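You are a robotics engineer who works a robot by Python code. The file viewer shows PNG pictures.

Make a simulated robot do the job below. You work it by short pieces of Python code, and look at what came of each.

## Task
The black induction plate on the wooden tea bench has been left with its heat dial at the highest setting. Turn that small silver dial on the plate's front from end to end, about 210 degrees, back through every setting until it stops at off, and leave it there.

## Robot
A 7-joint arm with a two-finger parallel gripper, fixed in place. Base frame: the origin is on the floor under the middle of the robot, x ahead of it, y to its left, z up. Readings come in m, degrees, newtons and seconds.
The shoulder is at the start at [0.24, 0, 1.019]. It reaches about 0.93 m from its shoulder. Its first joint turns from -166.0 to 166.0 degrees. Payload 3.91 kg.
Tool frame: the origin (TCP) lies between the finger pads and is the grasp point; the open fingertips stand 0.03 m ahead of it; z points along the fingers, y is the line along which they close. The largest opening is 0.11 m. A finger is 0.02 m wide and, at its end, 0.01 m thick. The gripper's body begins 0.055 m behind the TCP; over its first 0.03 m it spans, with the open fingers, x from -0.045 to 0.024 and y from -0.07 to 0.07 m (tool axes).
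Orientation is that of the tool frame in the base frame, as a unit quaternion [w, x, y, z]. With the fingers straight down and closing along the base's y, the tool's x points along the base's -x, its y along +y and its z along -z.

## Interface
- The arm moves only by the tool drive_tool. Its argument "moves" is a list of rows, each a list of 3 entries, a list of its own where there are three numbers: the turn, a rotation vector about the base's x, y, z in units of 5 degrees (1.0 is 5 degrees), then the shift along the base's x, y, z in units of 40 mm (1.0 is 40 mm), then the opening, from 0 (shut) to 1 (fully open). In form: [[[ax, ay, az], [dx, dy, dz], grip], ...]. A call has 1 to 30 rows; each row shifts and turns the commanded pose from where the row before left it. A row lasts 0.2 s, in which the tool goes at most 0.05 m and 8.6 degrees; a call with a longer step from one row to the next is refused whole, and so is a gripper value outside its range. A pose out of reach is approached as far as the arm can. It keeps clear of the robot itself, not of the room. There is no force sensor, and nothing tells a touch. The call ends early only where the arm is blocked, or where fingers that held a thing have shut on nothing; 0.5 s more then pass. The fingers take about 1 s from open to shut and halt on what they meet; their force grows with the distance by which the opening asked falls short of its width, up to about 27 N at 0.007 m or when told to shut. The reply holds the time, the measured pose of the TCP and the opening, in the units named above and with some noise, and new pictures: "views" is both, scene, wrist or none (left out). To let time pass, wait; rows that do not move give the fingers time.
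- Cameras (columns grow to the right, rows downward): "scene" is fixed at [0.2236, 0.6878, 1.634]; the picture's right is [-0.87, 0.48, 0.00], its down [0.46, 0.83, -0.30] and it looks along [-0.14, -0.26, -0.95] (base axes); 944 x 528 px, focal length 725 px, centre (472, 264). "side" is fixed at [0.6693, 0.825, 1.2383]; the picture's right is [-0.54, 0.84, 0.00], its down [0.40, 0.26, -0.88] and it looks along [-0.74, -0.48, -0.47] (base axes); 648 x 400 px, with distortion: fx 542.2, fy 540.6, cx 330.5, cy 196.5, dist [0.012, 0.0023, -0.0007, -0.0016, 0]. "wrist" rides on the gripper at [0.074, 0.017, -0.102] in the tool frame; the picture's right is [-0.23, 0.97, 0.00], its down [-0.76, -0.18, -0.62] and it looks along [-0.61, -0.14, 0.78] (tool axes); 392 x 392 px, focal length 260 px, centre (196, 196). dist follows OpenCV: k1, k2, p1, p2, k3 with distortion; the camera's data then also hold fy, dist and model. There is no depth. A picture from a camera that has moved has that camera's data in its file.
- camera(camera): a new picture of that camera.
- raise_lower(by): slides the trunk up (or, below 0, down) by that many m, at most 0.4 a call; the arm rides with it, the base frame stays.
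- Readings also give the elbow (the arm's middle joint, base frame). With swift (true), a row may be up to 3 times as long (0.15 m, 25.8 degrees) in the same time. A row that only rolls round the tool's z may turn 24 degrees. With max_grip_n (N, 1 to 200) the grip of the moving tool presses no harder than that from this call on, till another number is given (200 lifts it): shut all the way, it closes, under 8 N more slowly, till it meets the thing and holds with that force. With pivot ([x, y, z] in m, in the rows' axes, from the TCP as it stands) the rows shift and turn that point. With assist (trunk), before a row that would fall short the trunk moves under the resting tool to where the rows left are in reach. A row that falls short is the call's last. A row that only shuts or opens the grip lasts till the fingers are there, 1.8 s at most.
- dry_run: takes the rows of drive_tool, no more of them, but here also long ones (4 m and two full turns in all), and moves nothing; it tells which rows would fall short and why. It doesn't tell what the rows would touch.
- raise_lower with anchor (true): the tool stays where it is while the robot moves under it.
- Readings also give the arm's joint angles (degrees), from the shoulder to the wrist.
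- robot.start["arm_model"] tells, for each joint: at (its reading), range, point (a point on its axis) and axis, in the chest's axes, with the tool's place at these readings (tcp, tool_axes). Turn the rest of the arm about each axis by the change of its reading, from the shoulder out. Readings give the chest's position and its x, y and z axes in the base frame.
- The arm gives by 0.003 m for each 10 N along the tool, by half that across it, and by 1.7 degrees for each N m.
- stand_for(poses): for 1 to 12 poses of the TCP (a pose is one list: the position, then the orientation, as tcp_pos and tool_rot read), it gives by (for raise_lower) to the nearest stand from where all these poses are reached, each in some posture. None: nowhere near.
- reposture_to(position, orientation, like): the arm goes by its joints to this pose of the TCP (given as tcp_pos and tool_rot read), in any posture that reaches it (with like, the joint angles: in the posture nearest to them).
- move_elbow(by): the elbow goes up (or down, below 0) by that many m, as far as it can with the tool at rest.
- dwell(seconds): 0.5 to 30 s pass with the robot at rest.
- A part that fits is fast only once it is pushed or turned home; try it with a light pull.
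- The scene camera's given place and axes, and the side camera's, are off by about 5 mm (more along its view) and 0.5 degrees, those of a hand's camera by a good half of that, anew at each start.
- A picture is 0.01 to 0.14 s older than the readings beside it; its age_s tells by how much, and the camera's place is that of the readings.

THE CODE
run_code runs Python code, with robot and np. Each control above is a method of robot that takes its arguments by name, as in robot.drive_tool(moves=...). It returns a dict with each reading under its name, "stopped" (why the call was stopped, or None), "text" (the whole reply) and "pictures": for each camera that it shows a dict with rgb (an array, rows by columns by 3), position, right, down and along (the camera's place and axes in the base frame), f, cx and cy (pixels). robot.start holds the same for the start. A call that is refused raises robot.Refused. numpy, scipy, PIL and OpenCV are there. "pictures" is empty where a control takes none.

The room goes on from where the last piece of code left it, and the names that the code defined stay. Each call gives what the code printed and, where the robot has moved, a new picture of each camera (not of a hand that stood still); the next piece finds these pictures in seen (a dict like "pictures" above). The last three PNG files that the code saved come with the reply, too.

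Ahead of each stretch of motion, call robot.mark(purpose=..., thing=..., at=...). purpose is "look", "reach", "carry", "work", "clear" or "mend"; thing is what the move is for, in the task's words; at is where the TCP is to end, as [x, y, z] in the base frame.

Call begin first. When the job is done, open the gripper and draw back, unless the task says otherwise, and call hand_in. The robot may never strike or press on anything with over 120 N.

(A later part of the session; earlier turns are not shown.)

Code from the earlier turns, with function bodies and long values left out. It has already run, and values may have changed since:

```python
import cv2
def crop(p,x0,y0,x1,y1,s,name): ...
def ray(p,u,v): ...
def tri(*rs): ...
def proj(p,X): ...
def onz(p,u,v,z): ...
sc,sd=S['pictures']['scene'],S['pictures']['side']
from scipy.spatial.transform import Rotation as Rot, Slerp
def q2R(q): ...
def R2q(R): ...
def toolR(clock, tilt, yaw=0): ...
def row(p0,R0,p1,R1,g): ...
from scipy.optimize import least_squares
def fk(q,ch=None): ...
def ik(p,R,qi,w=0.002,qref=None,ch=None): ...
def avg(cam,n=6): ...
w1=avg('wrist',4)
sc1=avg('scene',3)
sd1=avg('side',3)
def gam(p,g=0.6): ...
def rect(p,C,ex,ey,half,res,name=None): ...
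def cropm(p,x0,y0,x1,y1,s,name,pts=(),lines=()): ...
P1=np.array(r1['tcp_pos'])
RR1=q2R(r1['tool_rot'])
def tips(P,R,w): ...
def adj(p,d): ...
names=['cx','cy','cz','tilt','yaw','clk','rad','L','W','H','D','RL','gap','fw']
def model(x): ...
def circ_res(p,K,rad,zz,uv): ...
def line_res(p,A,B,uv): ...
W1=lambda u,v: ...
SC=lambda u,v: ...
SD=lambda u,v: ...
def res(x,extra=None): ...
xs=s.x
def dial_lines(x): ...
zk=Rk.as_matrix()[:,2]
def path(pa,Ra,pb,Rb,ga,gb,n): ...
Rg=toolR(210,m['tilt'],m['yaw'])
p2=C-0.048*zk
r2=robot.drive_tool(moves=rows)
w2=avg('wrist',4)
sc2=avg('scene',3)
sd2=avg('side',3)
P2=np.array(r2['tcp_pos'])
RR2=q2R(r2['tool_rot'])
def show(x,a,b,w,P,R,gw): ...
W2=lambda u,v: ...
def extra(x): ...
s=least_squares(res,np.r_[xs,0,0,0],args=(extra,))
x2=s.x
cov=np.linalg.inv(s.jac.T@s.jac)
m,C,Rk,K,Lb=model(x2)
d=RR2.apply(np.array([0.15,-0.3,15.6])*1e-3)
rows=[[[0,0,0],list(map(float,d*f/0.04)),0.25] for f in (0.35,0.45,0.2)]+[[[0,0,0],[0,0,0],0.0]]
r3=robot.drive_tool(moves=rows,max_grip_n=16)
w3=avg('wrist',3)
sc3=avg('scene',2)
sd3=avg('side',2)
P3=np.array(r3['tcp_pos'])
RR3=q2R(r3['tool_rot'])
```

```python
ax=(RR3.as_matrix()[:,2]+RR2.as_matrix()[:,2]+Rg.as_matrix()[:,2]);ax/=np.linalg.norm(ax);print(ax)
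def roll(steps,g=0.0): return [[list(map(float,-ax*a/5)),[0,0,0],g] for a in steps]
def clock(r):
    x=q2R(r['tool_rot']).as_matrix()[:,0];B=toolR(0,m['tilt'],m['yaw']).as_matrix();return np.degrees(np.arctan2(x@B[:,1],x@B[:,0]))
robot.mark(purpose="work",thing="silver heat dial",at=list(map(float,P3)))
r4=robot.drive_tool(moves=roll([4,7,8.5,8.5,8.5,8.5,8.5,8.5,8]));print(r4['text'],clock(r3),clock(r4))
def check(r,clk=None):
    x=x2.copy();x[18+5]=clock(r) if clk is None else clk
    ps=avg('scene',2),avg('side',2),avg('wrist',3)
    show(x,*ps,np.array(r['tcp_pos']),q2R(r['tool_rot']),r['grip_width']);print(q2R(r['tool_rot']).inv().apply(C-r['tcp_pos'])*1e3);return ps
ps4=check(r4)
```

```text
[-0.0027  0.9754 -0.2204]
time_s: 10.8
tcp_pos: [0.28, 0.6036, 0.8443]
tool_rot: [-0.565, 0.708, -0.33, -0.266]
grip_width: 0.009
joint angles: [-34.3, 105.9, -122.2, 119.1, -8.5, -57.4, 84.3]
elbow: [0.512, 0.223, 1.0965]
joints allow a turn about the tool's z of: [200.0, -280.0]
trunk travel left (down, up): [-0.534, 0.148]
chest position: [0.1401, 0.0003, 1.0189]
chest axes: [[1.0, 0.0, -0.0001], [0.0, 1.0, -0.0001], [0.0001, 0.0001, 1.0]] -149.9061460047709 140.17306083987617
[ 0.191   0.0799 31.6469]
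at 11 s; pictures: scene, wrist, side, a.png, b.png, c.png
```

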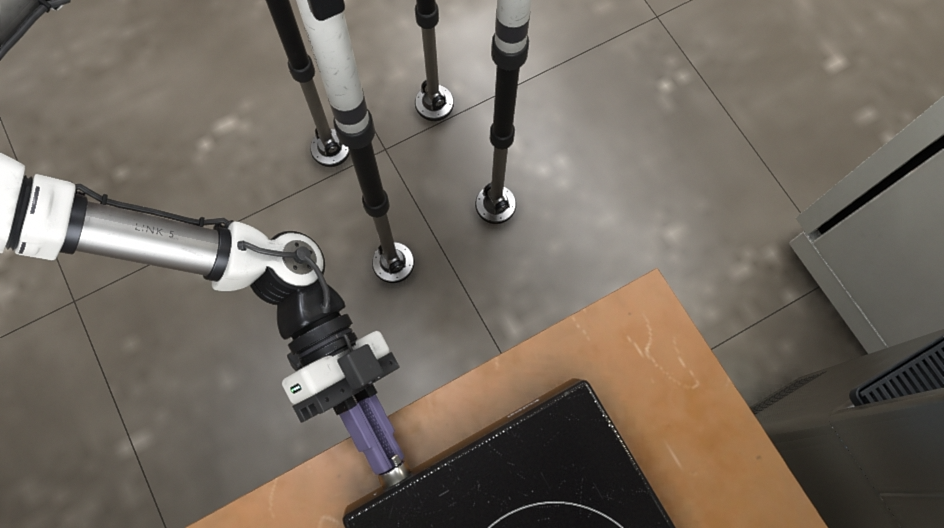

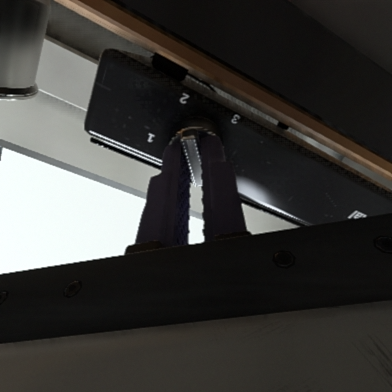

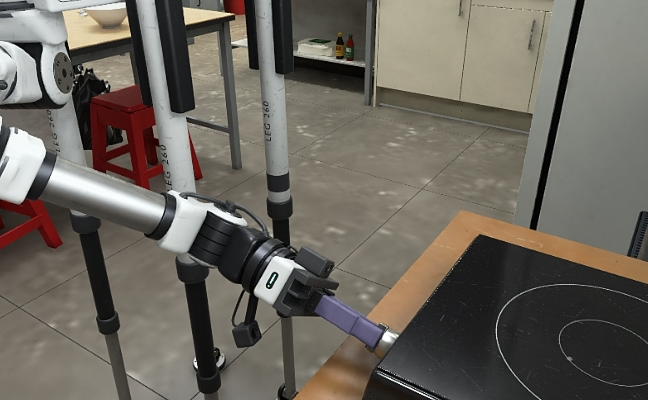

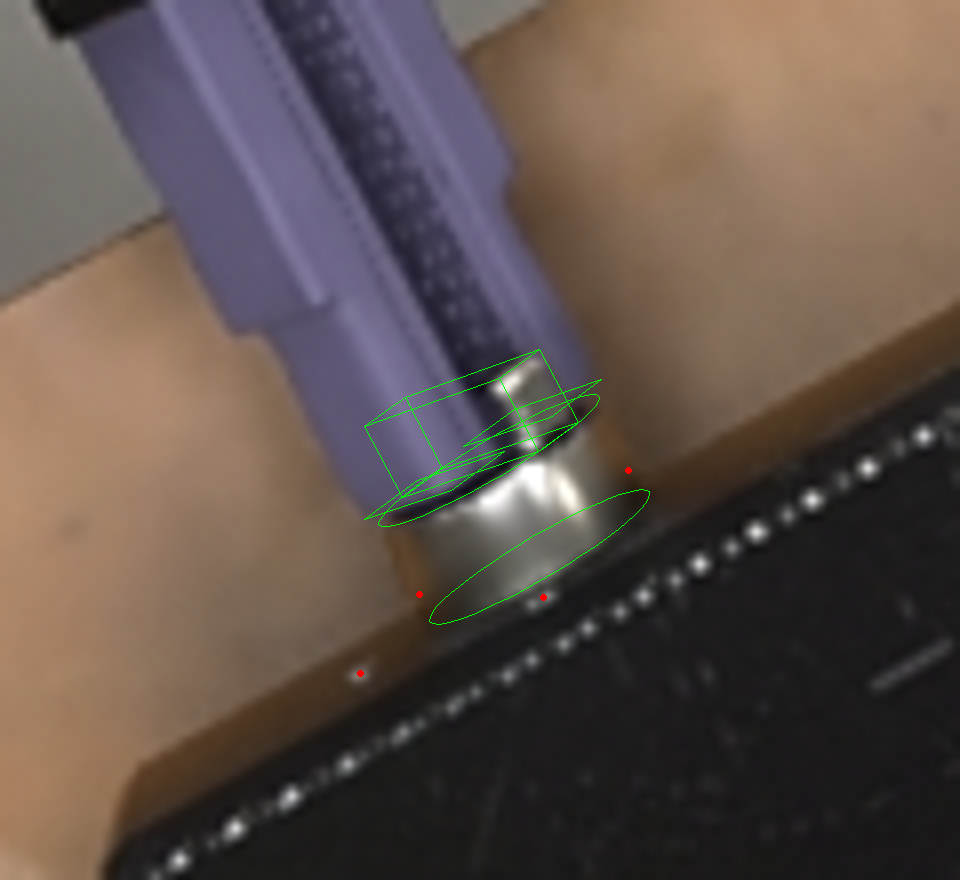

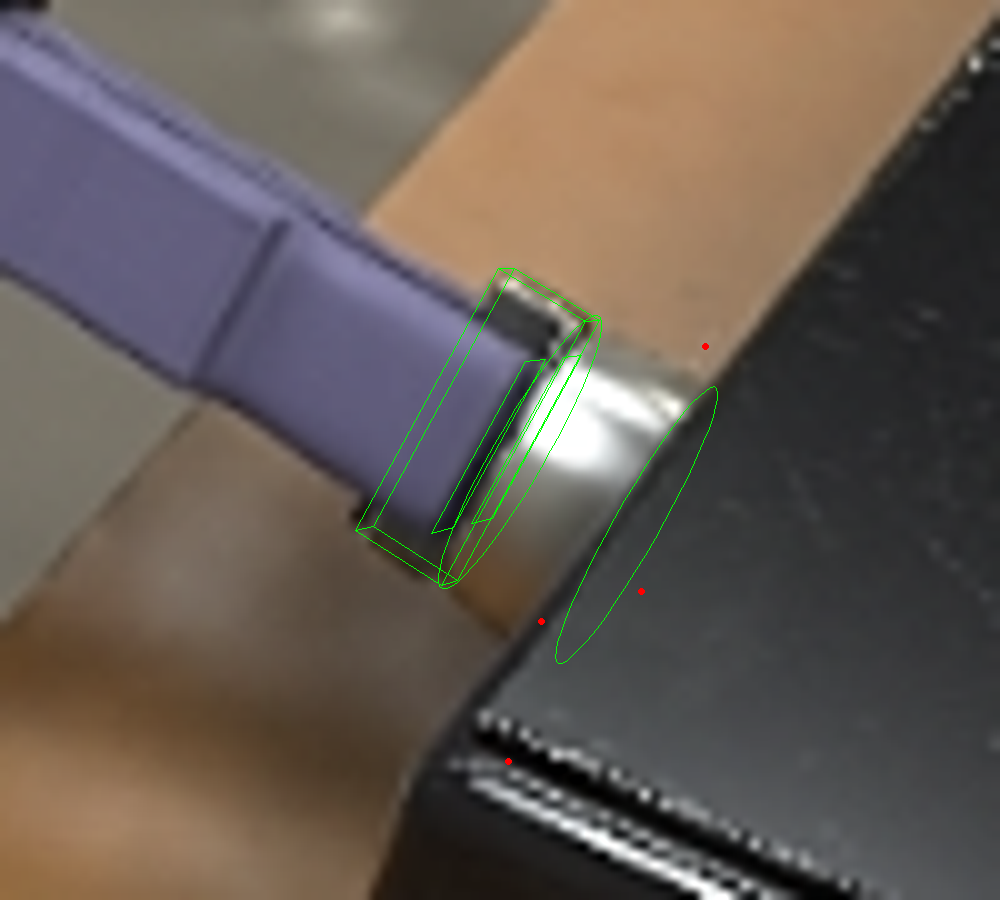

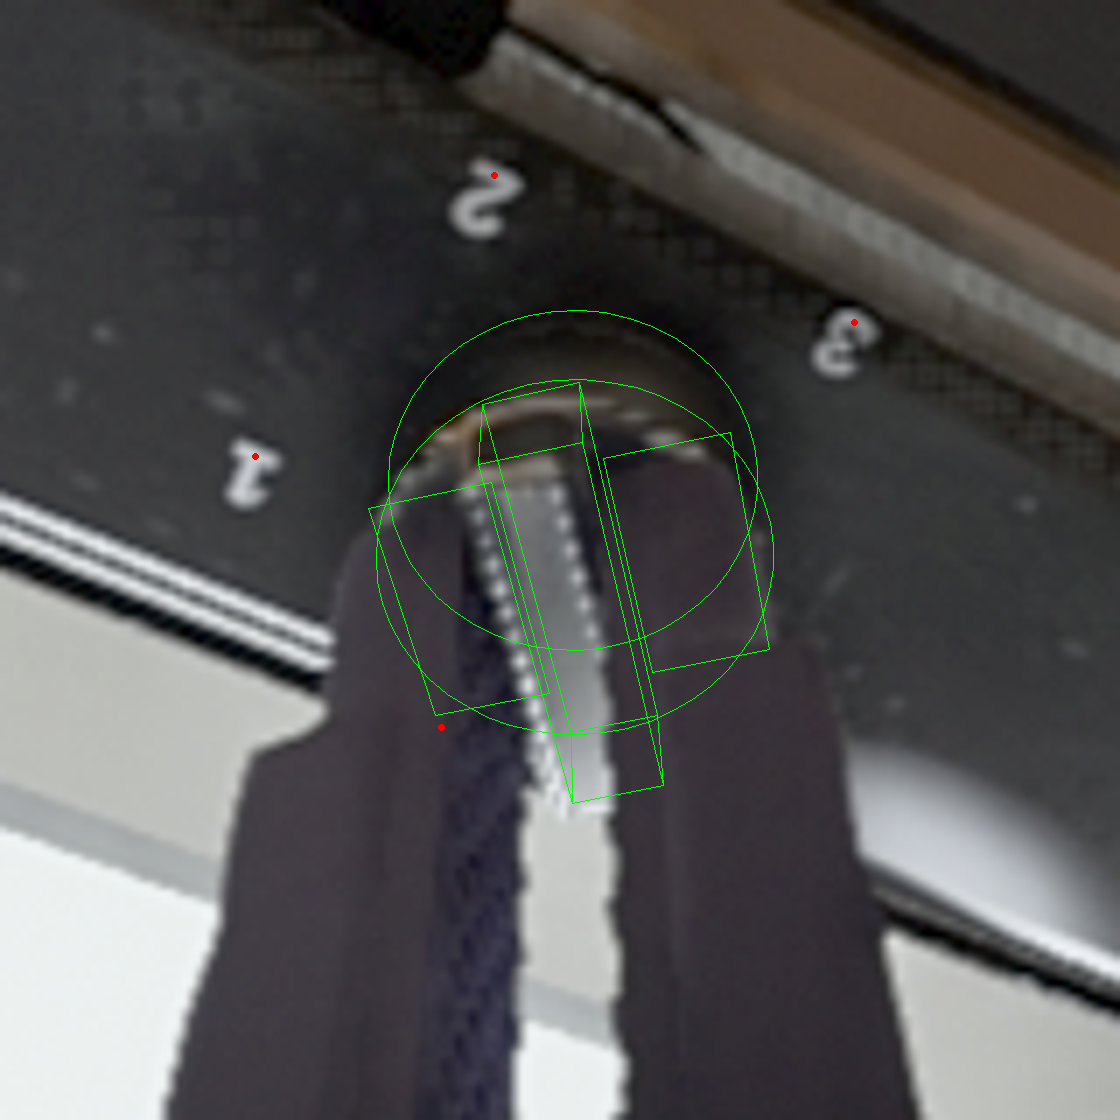

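```python
steps=[5]+[8.5]*14+[7,5,3,2,1];print(sum(steps))
print(robot.dry_run(moves=roll(steps))['text'])
robot.mark(purpose="work",thing="silver heat dial",at=list(map(float,P3)))
r5=robot.drive_tool(moves=roll(steps));print(r5['text'],r5['stopped'],clock(r5))
ps5=check(r5,0)
```

```text
142.0
every row is in reach
time_s: 15.0
tcp_pos: [0.2799, 0.6034, 0.8442]
tool_rot: [-0.436, 0.546, 0.559, 0.446]
grip_width: 0.0093
joint angles: [-34.6, 106.0, -122.4, 119.1, -8.2, -57.7, -56.9]
elbow: [0.511, 0.2265, 1.103]
joints allow a turn about the tool's z of: [350.0, -140.0]
trunk travel left (down, up): [-0.534, 0.148]
chest position: [0.14, 0.0003, 1.0193]
chest axes: [[1.0, 0.0, 0.0], [0.0, 1.0, -0.0001], [0.0, 0.0001, 1.0]] None -1.3085493785950155
[-0.008   0.0552 31.82  ]
at 15 s; pictures: scene, wrist, side, a.png, b.png, c.png
```

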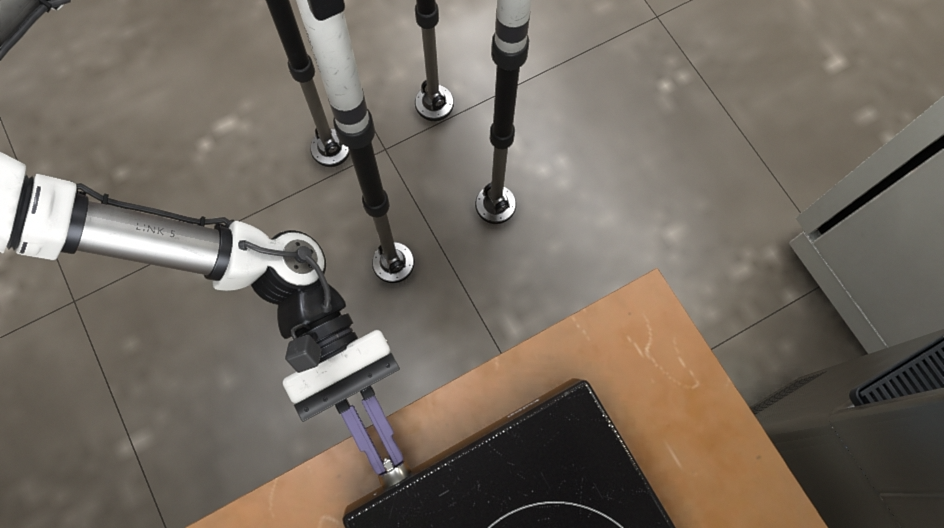

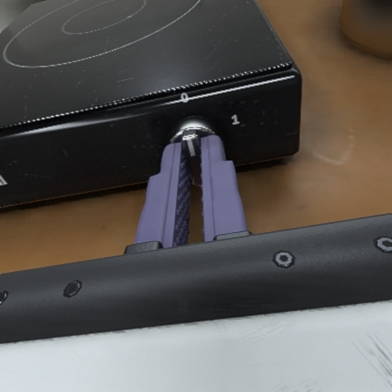

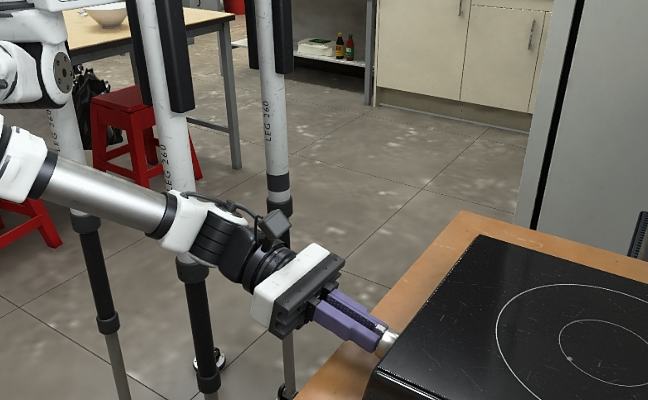

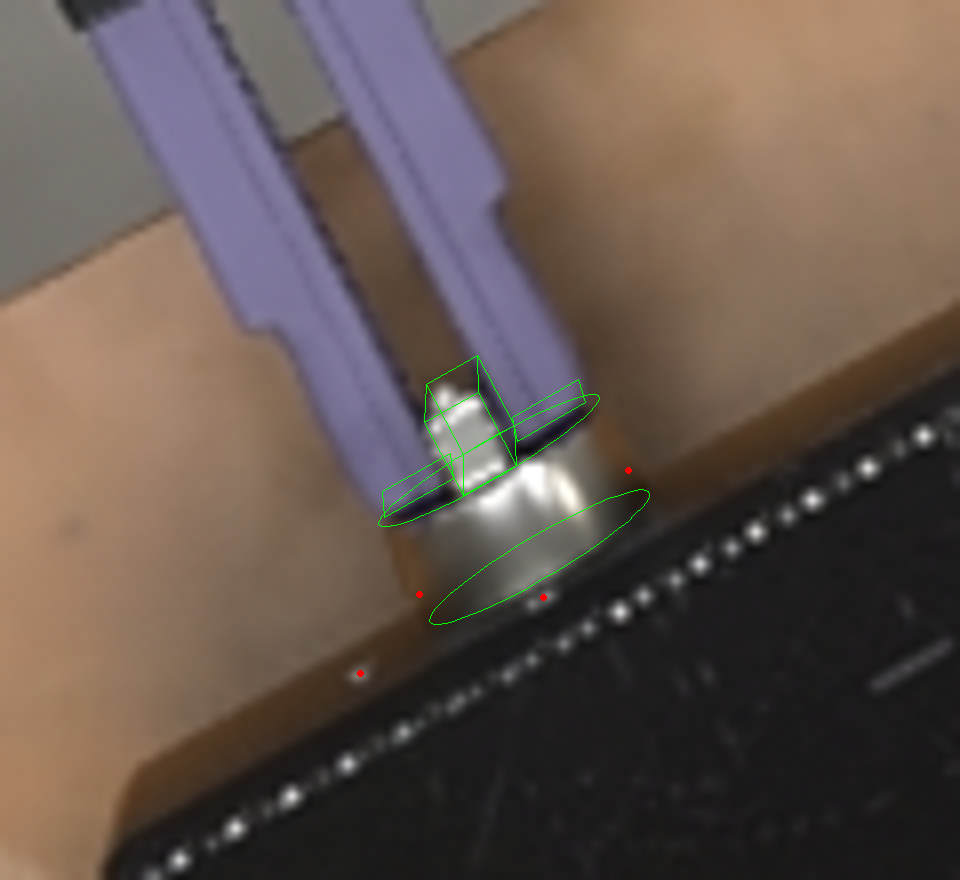

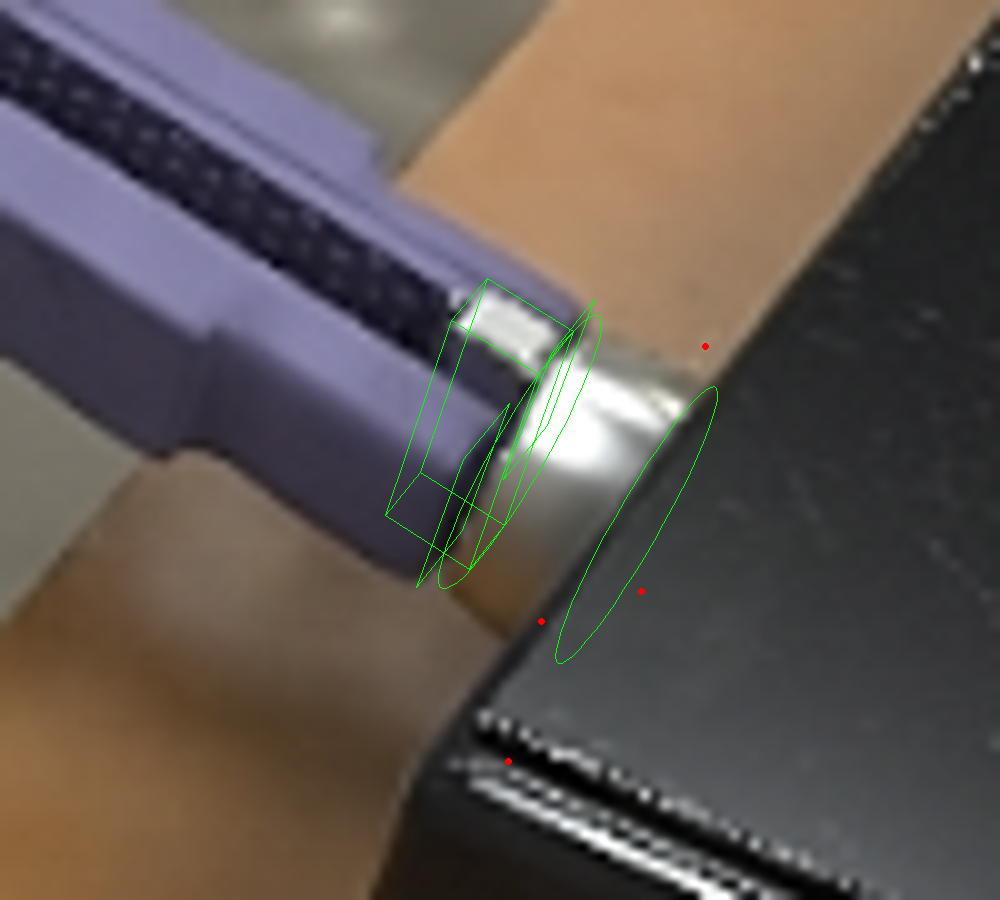

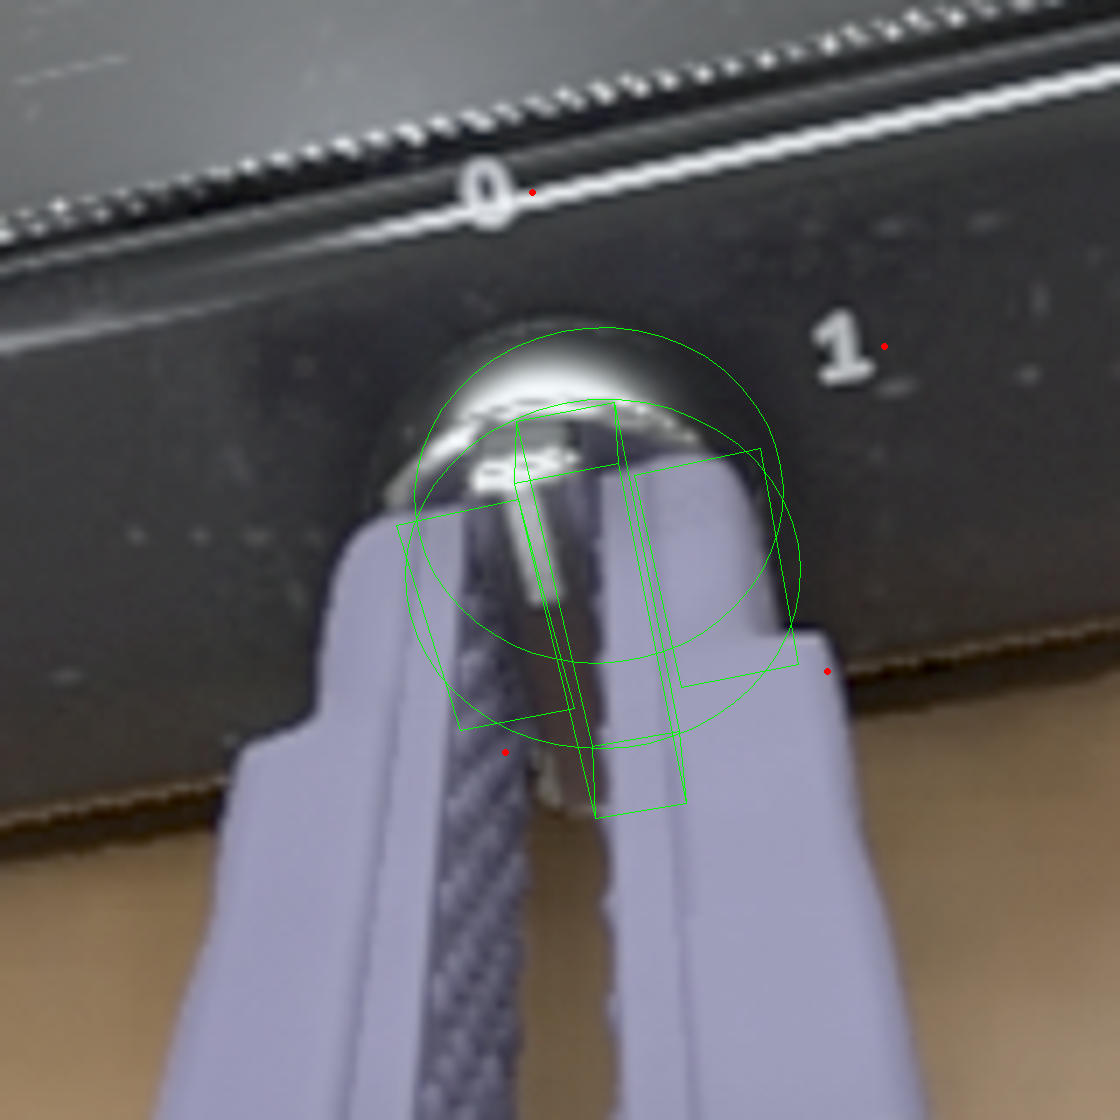

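```python
P5=np.array(r5['tcp_pos']);back=-ax*0.09
robot.mark(purpose="clear",thing="silver heat dial",at=list(map(float,P5+back)))
fr=[0.06,0.14,0.2,0.22,0.2,0.12,0.06];gs=[0.4,0.52,0.66,0.8,0.92,1,1]
rows=[[[0,0,0],[0,0,0],0.28]]+[[[0,0,0],list(map(float,back*f/0.04)),g] for f,g in zip(fr,gs)]
t=robot.dry_run(moves=rows)['text'];print(t)
assert 'every row' in t
r6=robot.drive_tool(moves=rows);print(r6['text'])
w6=avg('wrist',5);sc6=avg('scene',3);sd6=avg('side',3)
x=x2.copy();x[23]=0
B=toolR(0,m['tilt'],m['yaw']).as_matrix()
rect(gam(adj(w6,x2[12:18]),.7),C-B[:,2]*0.0106,B[:,1],B[:,0],0.05,0.0001,'c.png')
cropm(adj(sc6,x[:6]),350,430,450,520,10,'a.png',**dial_lines(x))
cropm(adj(sd6,x[6:12]),350,305,430,385,12,'b.png',**dial_lines(x))
g=lambda p:cv2.cvtColor(p['rgb'],cv2.COLOR_RGB2GRAY)[370:528,480:700].astype(np.float32)
print('plate shift px',cv2.phaseCorrelate(g(sc),g(sc6)))
```

```text
every row is in reach
time_s: 17.3
tcp_pos: [0.2787, 0.5156, 0.8666]
tool_rot: [-0.434, 0.543, 0.562, 0.448]
grip_width: 0.1099
joint angles: [-24.5, 107.6, -119.6, 135.9, -9.4, -65.1, -61.2]
elbow: [0.5437, 0.1727, 1.1103]
joints allow a turn about the tool's z of: [350.0, -130.0]
trunk travel left (down, up): [-0.534, 0.148]
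chest position: [0.1401, 0.0002, 1.019]
chest axes: [[1.0, 0.0, -0.0001], [0.0, 1.0, 0.0], [0.0001, 0.0, 1.0]]
plate shift px ((0.5315376685011017, -0.011539426010926945), 0.9510779329140981)
at 17 s; pictures: scene, wrist, side, c.png, a.png, b.png
```

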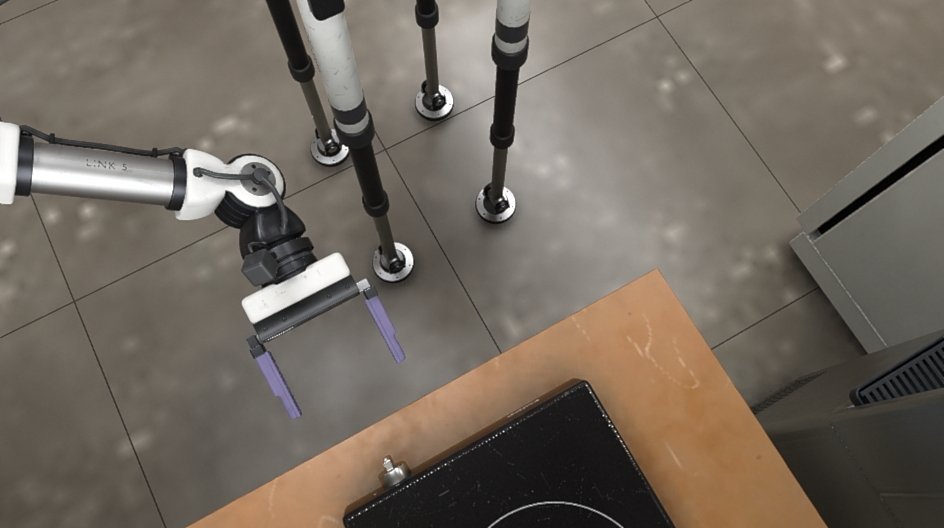

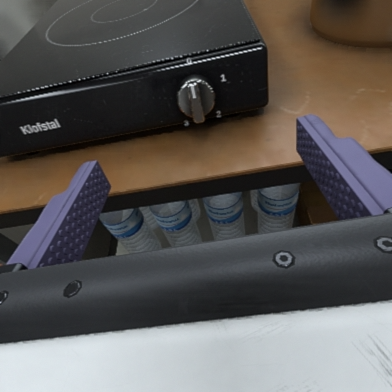

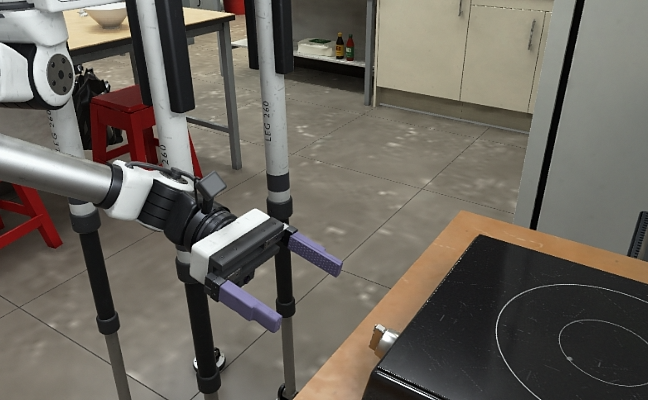

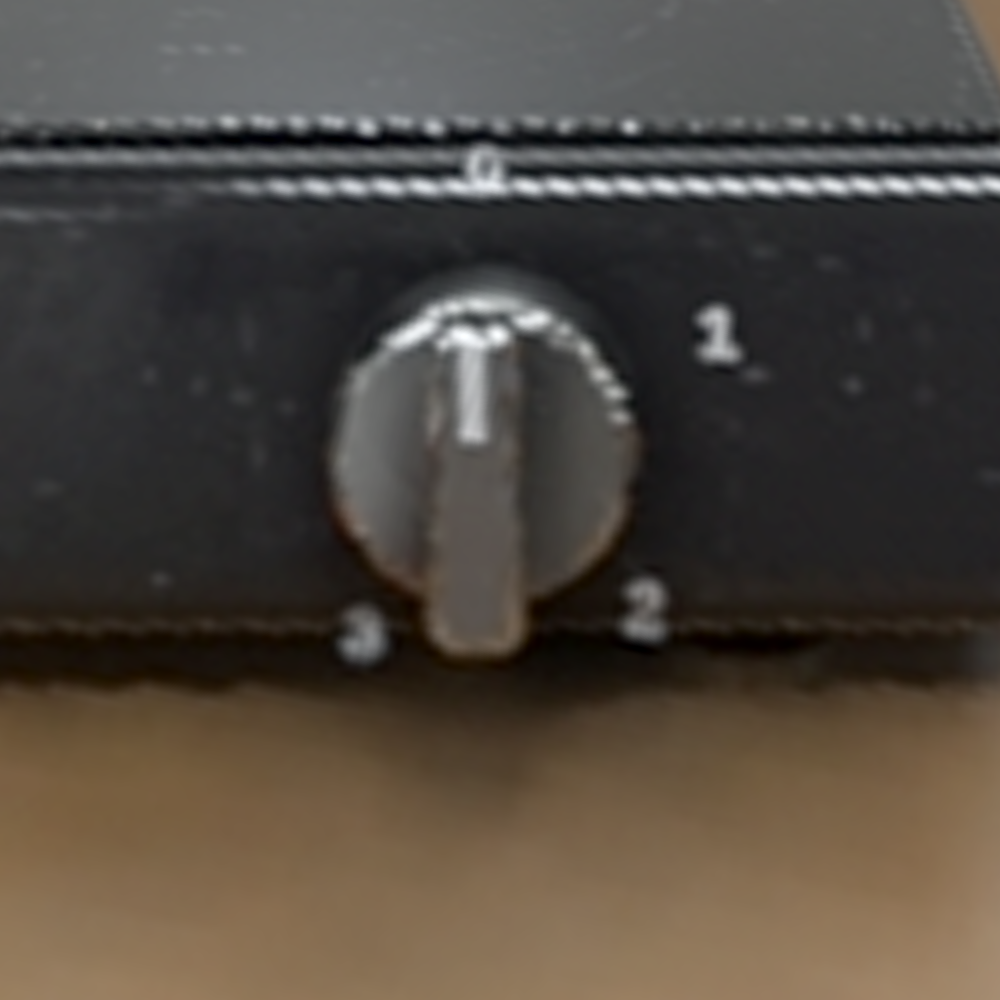

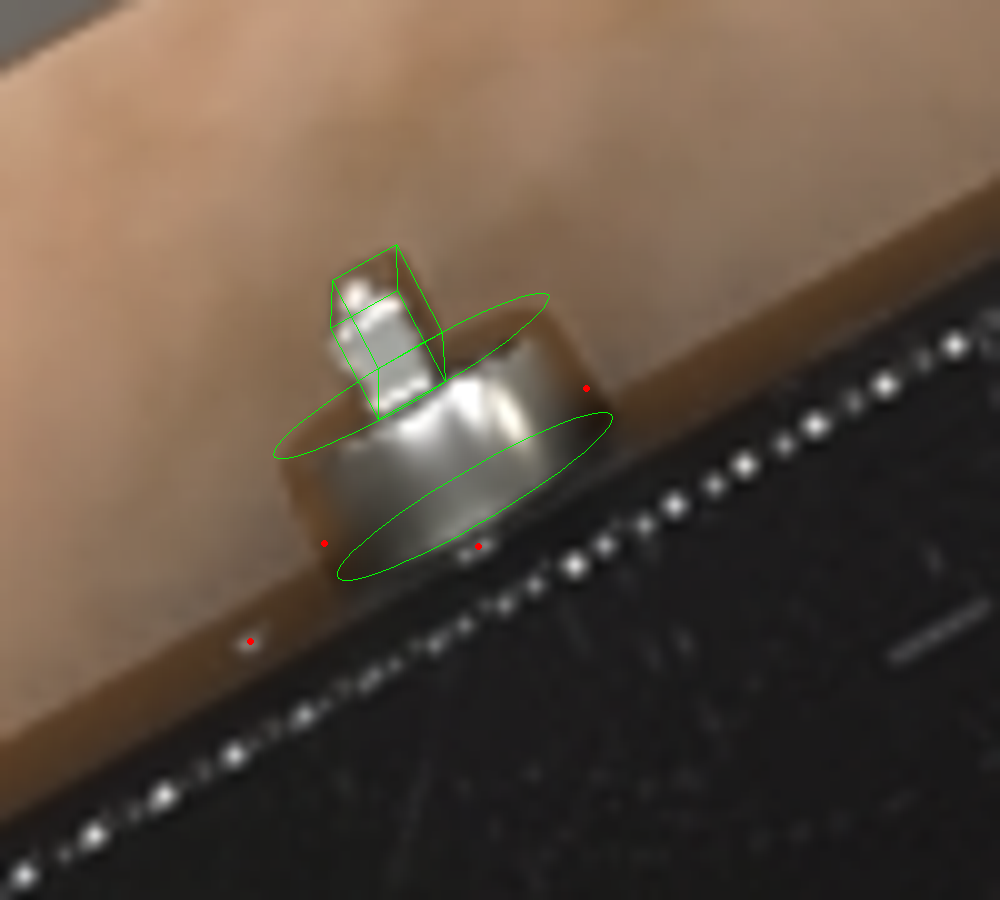

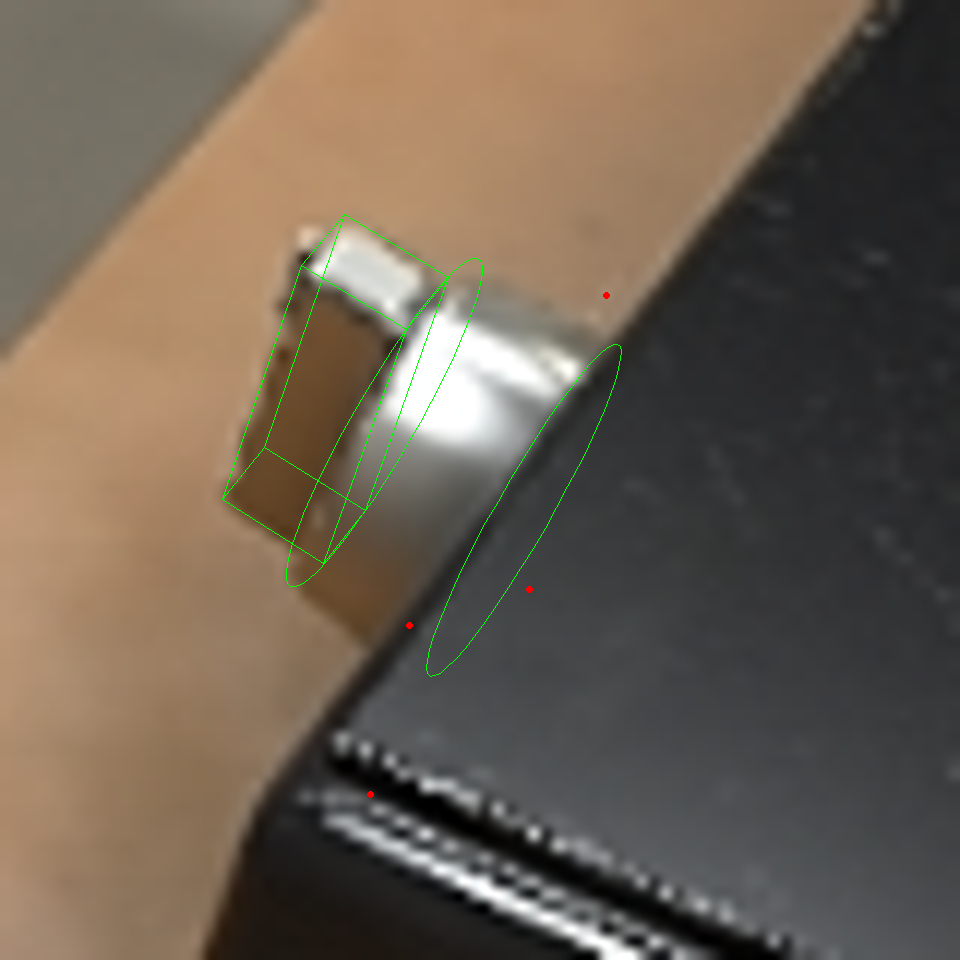

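Request:
hand_in()

```text
Handed in.
```

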